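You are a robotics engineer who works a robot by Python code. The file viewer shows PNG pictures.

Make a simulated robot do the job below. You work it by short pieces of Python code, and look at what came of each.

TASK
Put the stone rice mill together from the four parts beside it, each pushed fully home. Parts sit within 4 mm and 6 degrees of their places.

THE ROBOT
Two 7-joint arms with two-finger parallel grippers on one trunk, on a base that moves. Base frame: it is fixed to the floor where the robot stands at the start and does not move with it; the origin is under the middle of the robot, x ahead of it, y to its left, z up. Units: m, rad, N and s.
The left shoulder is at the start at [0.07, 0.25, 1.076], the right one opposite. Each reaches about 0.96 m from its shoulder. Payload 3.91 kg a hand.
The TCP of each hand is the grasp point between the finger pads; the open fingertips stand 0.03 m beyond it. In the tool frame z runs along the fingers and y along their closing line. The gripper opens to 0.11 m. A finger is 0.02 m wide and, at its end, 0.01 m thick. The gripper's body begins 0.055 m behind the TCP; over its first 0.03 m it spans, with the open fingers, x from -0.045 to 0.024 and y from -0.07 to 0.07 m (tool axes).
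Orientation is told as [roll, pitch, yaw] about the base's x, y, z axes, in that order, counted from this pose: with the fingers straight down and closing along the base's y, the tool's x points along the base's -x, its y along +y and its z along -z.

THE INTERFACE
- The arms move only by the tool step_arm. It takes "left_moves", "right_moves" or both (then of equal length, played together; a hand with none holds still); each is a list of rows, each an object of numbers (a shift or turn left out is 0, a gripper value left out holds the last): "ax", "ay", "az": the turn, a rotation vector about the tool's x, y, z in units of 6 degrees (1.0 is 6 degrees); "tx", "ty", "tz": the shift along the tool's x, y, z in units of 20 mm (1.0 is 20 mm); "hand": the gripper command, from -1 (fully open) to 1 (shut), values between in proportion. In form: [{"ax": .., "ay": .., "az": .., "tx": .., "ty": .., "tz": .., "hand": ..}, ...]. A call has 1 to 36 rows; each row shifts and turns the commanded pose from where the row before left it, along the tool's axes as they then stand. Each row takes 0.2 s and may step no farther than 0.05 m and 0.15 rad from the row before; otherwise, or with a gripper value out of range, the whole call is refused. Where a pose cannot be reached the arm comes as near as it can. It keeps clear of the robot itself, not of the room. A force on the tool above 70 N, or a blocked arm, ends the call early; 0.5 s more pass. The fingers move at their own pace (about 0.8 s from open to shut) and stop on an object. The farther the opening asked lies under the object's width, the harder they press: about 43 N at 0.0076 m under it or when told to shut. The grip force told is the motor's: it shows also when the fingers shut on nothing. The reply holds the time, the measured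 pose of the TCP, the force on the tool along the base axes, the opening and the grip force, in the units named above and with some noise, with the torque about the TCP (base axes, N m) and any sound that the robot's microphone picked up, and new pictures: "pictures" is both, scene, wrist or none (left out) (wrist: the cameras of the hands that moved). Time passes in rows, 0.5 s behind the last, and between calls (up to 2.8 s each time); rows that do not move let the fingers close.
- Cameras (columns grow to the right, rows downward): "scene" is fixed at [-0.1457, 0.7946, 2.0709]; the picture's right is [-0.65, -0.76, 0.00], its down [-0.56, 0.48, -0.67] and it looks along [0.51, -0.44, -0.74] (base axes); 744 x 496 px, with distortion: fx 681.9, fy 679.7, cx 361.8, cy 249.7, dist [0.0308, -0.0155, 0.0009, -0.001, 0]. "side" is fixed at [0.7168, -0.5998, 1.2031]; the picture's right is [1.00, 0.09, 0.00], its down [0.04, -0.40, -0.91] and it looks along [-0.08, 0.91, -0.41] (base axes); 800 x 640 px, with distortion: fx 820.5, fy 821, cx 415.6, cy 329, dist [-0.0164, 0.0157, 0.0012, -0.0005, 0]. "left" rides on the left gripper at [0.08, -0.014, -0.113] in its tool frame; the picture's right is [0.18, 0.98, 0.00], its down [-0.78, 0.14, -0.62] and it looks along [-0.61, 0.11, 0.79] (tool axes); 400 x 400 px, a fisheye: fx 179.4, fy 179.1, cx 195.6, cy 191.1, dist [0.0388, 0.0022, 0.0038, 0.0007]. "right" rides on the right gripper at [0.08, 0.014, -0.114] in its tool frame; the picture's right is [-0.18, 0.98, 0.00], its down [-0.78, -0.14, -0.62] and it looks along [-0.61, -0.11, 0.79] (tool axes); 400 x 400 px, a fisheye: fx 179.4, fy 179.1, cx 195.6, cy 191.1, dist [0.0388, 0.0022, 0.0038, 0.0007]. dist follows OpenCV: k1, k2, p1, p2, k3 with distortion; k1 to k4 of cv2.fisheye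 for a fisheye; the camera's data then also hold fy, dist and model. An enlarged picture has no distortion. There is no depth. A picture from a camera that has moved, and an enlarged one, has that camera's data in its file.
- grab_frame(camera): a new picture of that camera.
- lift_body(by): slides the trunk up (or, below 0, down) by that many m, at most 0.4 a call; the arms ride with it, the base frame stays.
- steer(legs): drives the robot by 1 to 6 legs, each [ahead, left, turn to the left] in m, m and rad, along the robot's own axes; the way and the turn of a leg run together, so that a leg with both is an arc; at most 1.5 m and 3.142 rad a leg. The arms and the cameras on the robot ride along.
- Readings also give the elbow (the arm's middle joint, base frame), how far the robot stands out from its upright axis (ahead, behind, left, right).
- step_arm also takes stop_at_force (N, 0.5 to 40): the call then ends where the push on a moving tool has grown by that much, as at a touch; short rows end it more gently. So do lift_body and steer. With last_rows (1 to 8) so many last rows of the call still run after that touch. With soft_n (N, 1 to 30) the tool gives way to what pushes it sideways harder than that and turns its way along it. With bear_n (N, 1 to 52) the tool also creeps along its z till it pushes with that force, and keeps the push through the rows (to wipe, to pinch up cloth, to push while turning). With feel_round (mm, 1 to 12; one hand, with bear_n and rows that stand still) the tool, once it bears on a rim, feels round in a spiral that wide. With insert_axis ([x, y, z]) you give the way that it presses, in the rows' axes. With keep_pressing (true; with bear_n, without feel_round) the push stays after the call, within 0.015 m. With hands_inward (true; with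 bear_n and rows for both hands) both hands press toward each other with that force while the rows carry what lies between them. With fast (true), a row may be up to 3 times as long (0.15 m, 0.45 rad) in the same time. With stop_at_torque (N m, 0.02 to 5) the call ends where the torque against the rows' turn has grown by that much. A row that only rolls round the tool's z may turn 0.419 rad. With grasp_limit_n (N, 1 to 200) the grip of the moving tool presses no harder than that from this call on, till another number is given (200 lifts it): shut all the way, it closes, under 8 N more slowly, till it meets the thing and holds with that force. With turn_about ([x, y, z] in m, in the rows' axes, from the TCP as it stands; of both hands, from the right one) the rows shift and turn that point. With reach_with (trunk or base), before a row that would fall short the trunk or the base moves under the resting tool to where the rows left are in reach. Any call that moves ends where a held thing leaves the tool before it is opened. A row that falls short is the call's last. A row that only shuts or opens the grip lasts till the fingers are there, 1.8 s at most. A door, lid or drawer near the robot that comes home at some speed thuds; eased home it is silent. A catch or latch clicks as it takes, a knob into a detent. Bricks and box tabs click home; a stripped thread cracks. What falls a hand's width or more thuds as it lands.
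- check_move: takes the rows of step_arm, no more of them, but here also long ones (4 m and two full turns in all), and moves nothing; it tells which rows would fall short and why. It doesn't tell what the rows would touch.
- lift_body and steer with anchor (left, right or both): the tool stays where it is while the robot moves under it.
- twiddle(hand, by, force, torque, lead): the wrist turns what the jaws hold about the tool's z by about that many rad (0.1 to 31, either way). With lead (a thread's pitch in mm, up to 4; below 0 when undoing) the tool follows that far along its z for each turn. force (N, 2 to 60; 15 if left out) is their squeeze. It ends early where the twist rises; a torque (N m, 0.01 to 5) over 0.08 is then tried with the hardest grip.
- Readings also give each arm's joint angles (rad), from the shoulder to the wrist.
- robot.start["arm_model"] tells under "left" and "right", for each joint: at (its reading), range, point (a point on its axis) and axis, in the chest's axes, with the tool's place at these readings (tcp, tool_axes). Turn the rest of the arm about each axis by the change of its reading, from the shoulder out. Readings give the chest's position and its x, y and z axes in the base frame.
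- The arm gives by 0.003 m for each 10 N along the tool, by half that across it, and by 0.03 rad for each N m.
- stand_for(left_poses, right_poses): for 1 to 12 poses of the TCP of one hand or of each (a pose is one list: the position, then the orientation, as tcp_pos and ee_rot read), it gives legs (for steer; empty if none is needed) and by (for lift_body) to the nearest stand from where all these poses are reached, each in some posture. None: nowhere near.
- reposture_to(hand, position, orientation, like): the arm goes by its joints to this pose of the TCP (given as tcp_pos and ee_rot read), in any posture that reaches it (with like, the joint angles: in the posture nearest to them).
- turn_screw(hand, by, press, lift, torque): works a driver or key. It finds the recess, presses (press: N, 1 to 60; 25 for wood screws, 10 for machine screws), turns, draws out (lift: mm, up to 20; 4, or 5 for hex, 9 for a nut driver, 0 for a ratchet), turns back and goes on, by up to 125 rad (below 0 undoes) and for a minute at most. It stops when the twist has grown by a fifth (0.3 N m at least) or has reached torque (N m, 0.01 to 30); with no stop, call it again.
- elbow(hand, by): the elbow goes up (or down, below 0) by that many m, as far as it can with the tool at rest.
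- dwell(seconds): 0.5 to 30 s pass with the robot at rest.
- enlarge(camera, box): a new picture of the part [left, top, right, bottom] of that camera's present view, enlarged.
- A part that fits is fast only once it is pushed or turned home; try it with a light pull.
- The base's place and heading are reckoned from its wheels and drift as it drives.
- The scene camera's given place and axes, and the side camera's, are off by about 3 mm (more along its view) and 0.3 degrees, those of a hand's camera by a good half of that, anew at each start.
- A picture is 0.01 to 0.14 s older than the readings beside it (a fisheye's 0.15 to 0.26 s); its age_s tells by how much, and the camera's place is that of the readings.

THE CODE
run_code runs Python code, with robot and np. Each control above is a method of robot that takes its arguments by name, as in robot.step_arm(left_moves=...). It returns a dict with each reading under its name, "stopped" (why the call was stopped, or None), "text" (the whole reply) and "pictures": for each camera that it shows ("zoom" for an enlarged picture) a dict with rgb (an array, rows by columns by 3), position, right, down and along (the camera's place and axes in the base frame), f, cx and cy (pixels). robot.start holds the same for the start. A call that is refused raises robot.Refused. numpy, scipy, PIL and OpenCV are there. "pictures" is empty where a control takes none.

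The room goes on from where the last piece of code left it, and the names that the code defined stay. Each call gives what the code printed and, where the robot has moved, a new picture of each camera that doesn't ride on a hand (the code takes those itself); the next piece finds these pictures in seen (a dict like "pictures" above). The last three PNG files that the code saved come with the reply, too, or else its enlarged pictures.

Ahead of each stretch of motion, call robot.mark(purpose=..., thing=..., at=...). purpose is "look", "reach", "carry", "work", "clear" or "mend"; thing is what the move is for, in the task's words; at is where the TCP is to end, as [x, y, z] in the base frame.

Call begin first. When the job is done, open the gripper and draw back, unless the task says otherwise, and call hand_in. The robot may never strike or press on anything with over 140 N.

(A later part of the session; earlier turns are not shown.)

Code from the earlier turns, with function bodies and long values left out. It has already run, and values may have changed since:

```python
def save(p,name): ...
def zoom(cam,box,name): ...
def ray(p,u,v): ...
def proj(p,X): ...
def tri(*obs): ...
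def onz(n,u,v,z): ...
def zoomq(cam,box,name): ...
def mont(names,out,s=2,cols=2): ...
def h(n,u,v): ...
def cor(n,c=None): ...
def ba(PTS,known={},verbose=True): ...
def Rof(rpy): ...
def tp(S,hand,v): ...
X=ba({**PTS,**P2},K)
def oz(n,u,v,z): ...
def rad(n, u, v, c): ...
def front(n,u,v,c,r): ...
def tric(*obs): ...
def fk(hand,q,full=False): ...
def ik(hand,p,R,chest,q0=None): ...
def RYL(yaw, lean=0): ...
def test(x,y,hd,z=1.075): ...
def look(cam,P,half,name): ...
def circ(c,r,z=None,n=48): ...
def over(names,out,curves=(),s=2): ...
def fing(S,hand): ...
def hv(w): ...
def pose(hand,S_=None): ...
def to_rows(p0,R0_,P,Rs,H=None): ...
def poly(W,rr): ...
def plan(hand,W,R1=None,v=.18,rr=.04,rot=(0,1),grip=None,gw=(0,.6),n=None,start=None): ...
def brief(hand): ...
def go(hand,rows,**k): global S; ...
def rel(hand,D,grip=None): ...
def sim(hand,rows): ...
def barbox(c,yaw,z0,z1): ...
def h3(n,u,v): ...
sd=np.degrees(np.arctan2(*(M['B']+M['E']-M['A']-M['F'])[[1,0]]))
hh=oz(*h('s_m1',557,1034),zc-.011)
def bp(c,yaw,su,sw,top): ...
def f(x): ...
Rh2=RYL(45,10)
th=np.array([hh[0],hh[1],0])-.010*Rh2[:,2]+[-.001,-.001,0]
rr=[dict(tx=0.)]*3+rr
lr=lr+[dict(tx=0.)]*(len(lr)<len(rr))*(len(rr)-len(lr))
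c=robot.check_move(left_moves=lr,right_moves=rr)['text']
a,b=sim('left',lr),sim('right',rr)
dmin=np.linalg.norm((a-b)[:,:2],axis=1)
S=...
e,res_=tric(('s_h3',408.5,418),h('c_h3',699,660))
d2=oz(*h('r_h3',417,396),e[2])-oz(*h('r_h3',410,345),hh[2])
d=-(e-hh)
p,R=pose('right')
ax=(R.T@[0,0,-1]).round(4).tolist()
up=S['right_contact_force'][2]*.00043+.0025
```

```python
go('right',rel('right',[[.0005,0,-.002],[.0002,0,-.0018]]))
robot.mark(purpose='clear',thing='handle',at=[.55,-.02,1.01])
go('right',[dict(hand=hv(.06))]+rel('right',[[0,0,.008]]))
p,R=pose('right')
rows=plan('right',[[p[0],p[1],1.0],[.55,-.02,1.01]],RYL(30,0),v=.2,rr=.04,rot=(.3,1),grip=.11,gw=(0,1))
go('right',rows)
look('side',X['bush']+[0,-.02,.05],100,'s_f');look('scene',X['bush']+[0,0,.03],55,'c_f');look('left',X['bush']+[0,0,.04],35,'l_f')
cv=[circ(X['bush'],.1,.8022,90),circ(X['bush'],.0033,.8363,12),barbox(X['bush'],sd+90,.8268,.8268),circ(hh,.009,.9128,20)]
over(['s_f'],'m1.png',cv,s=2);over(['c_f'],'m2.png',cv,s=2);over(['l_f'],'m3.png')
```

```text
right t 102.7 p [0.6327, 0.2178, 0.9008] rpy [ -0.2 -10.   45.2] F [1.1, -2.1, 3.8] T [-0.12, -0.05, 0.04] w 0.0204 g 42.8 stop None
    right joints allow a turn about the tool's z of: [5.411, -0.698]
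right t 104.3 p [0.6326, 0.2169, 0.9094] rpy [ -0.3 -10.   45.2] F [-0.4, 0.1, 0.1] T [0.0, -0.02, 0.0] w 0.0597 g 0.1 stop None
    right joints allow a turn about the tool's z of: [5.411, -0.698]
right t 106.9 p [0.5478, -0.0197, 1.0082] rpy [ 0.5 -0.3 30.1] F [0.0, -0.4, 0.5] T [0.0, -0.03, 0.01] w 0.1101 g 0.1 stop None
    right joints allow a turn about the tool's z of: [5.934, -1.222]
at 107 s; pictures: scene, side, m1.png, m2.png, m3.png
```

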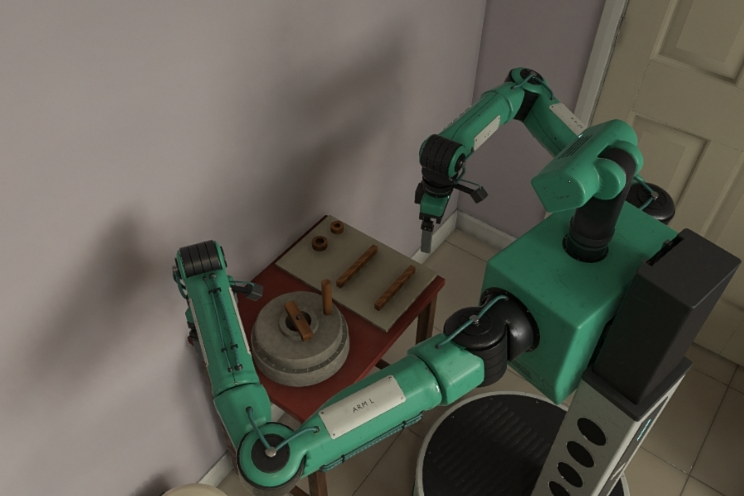

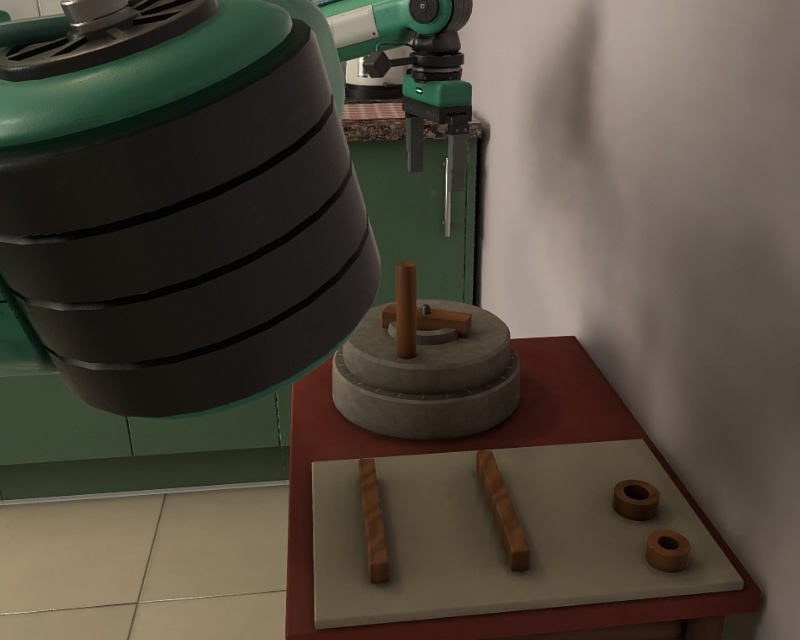

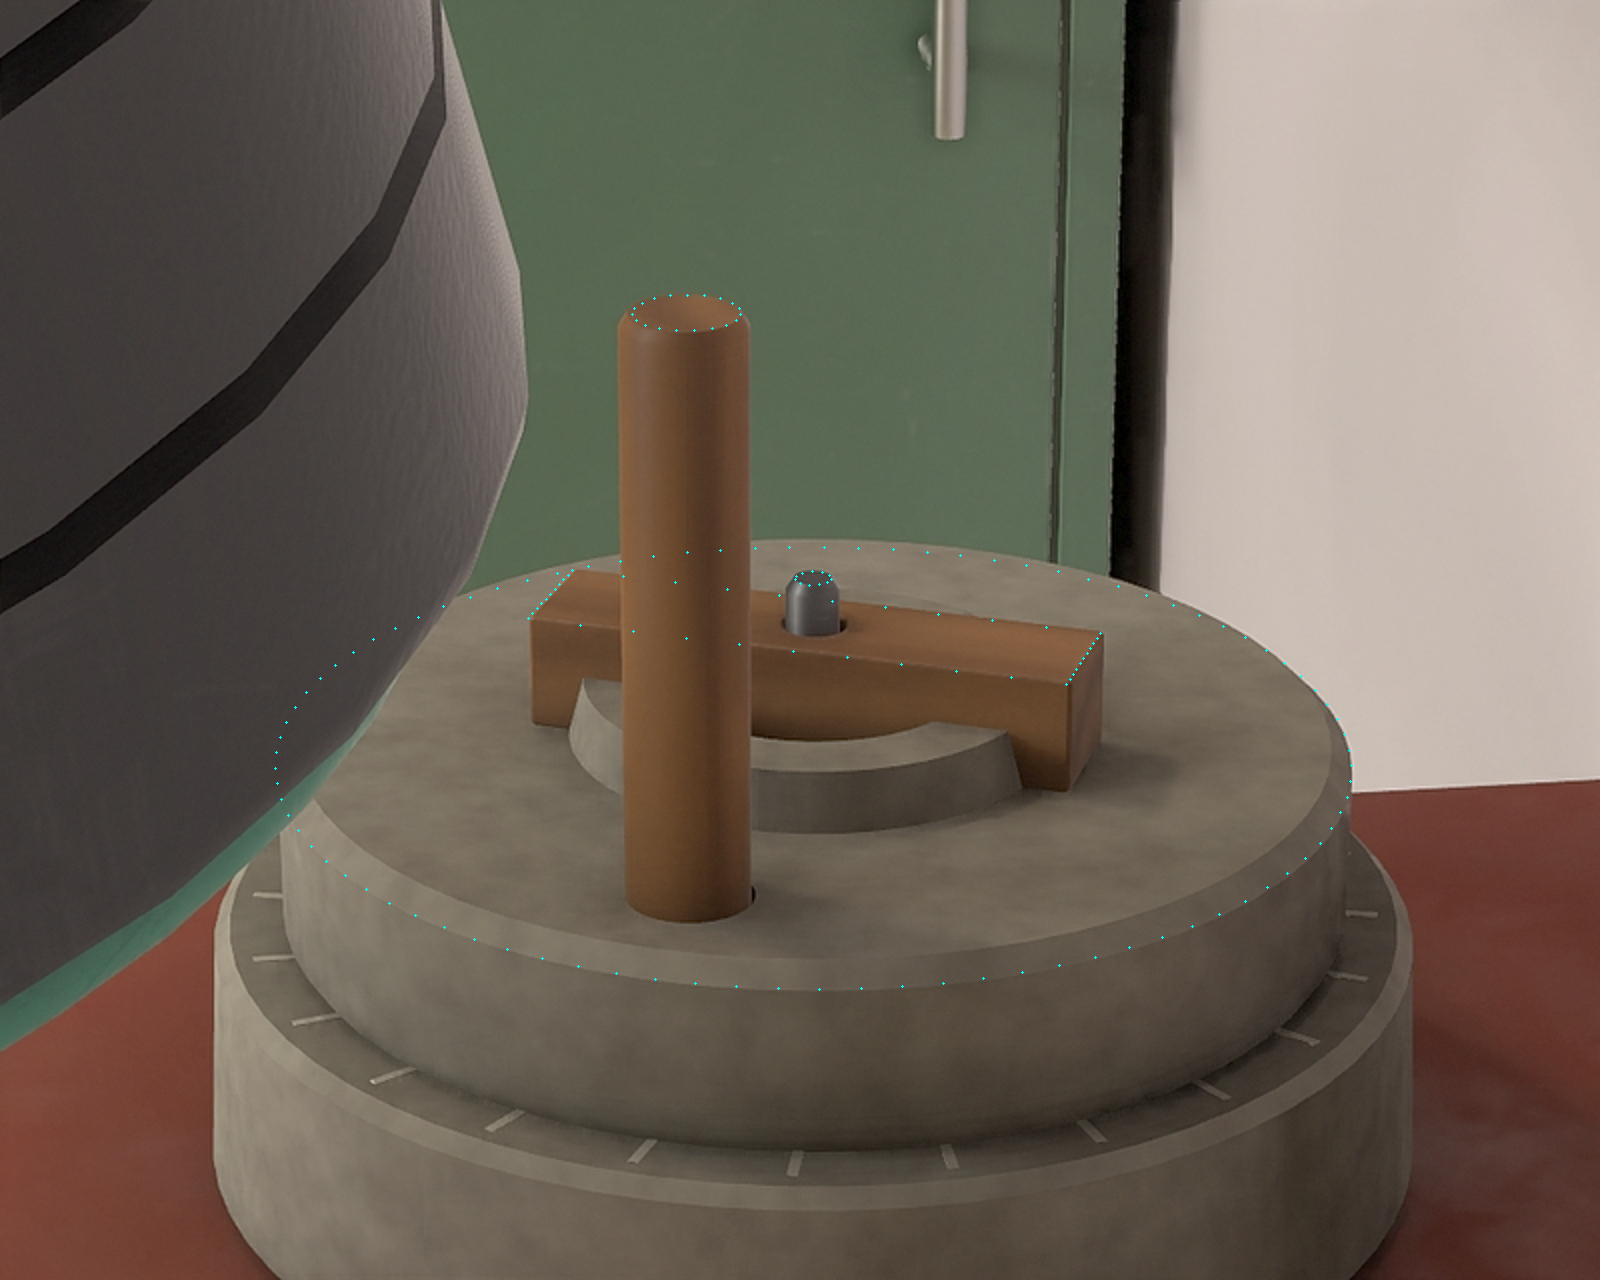

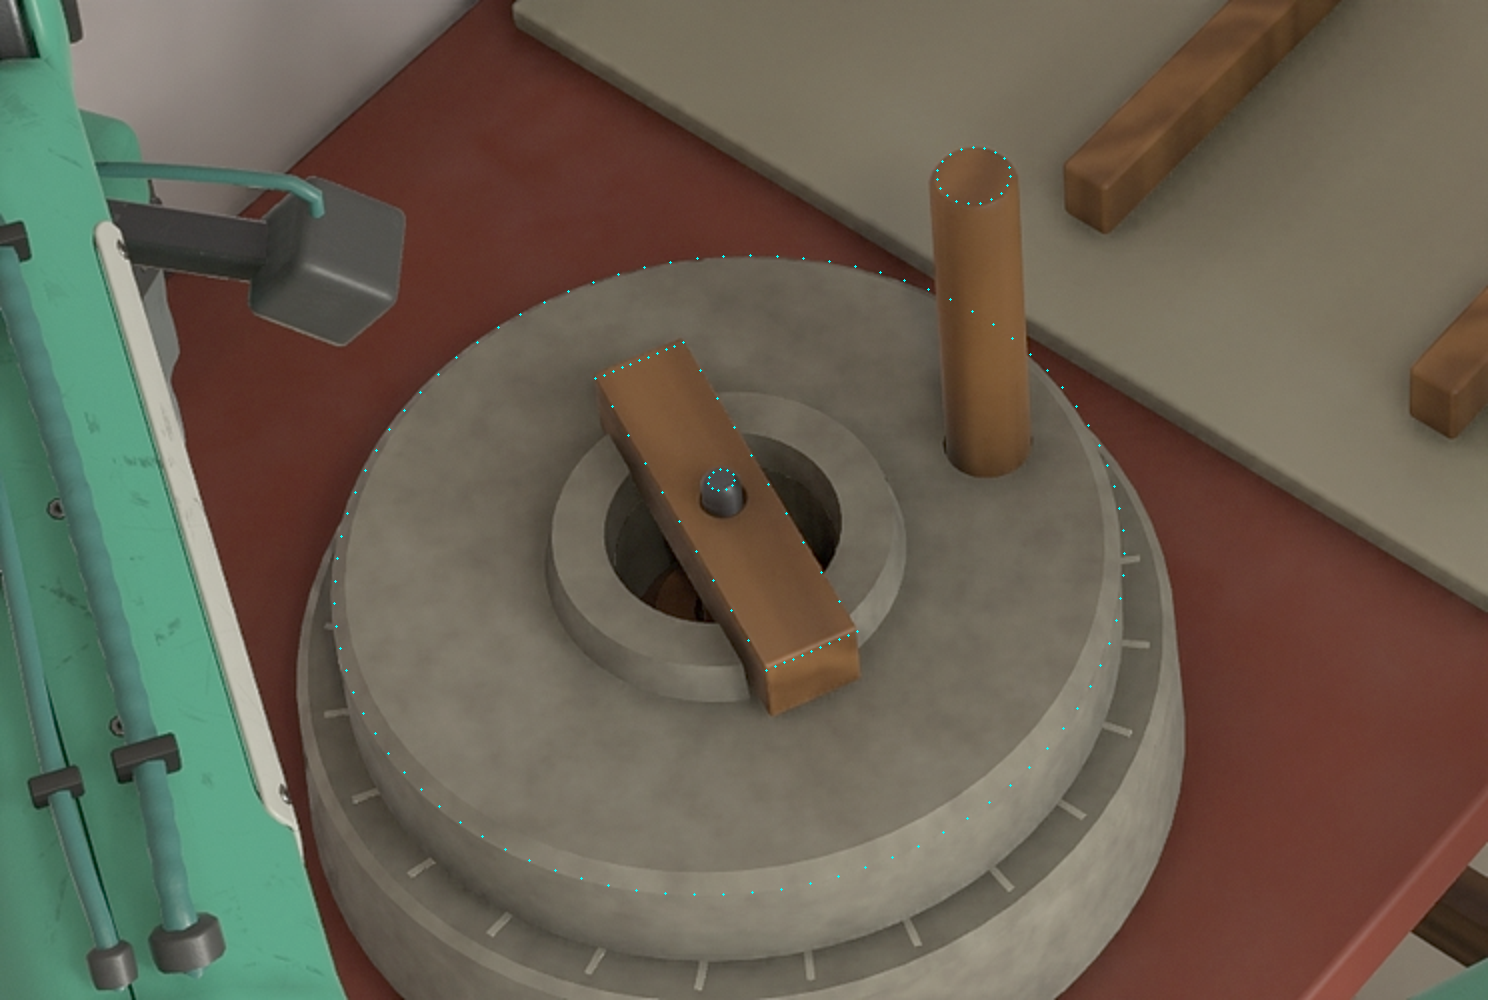

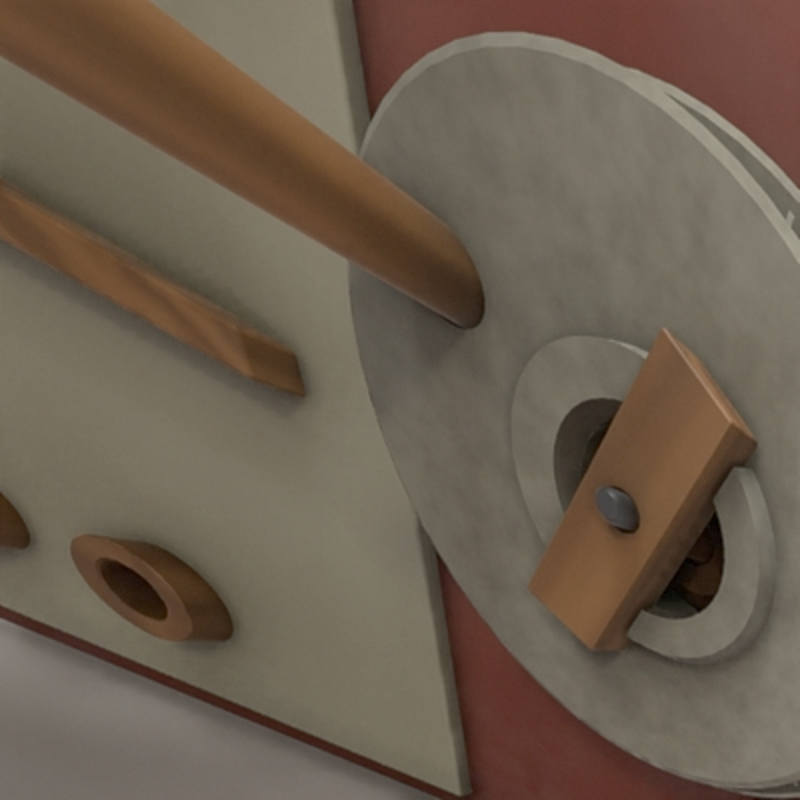

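Request:
hand_in()

```text
Handed in.
```

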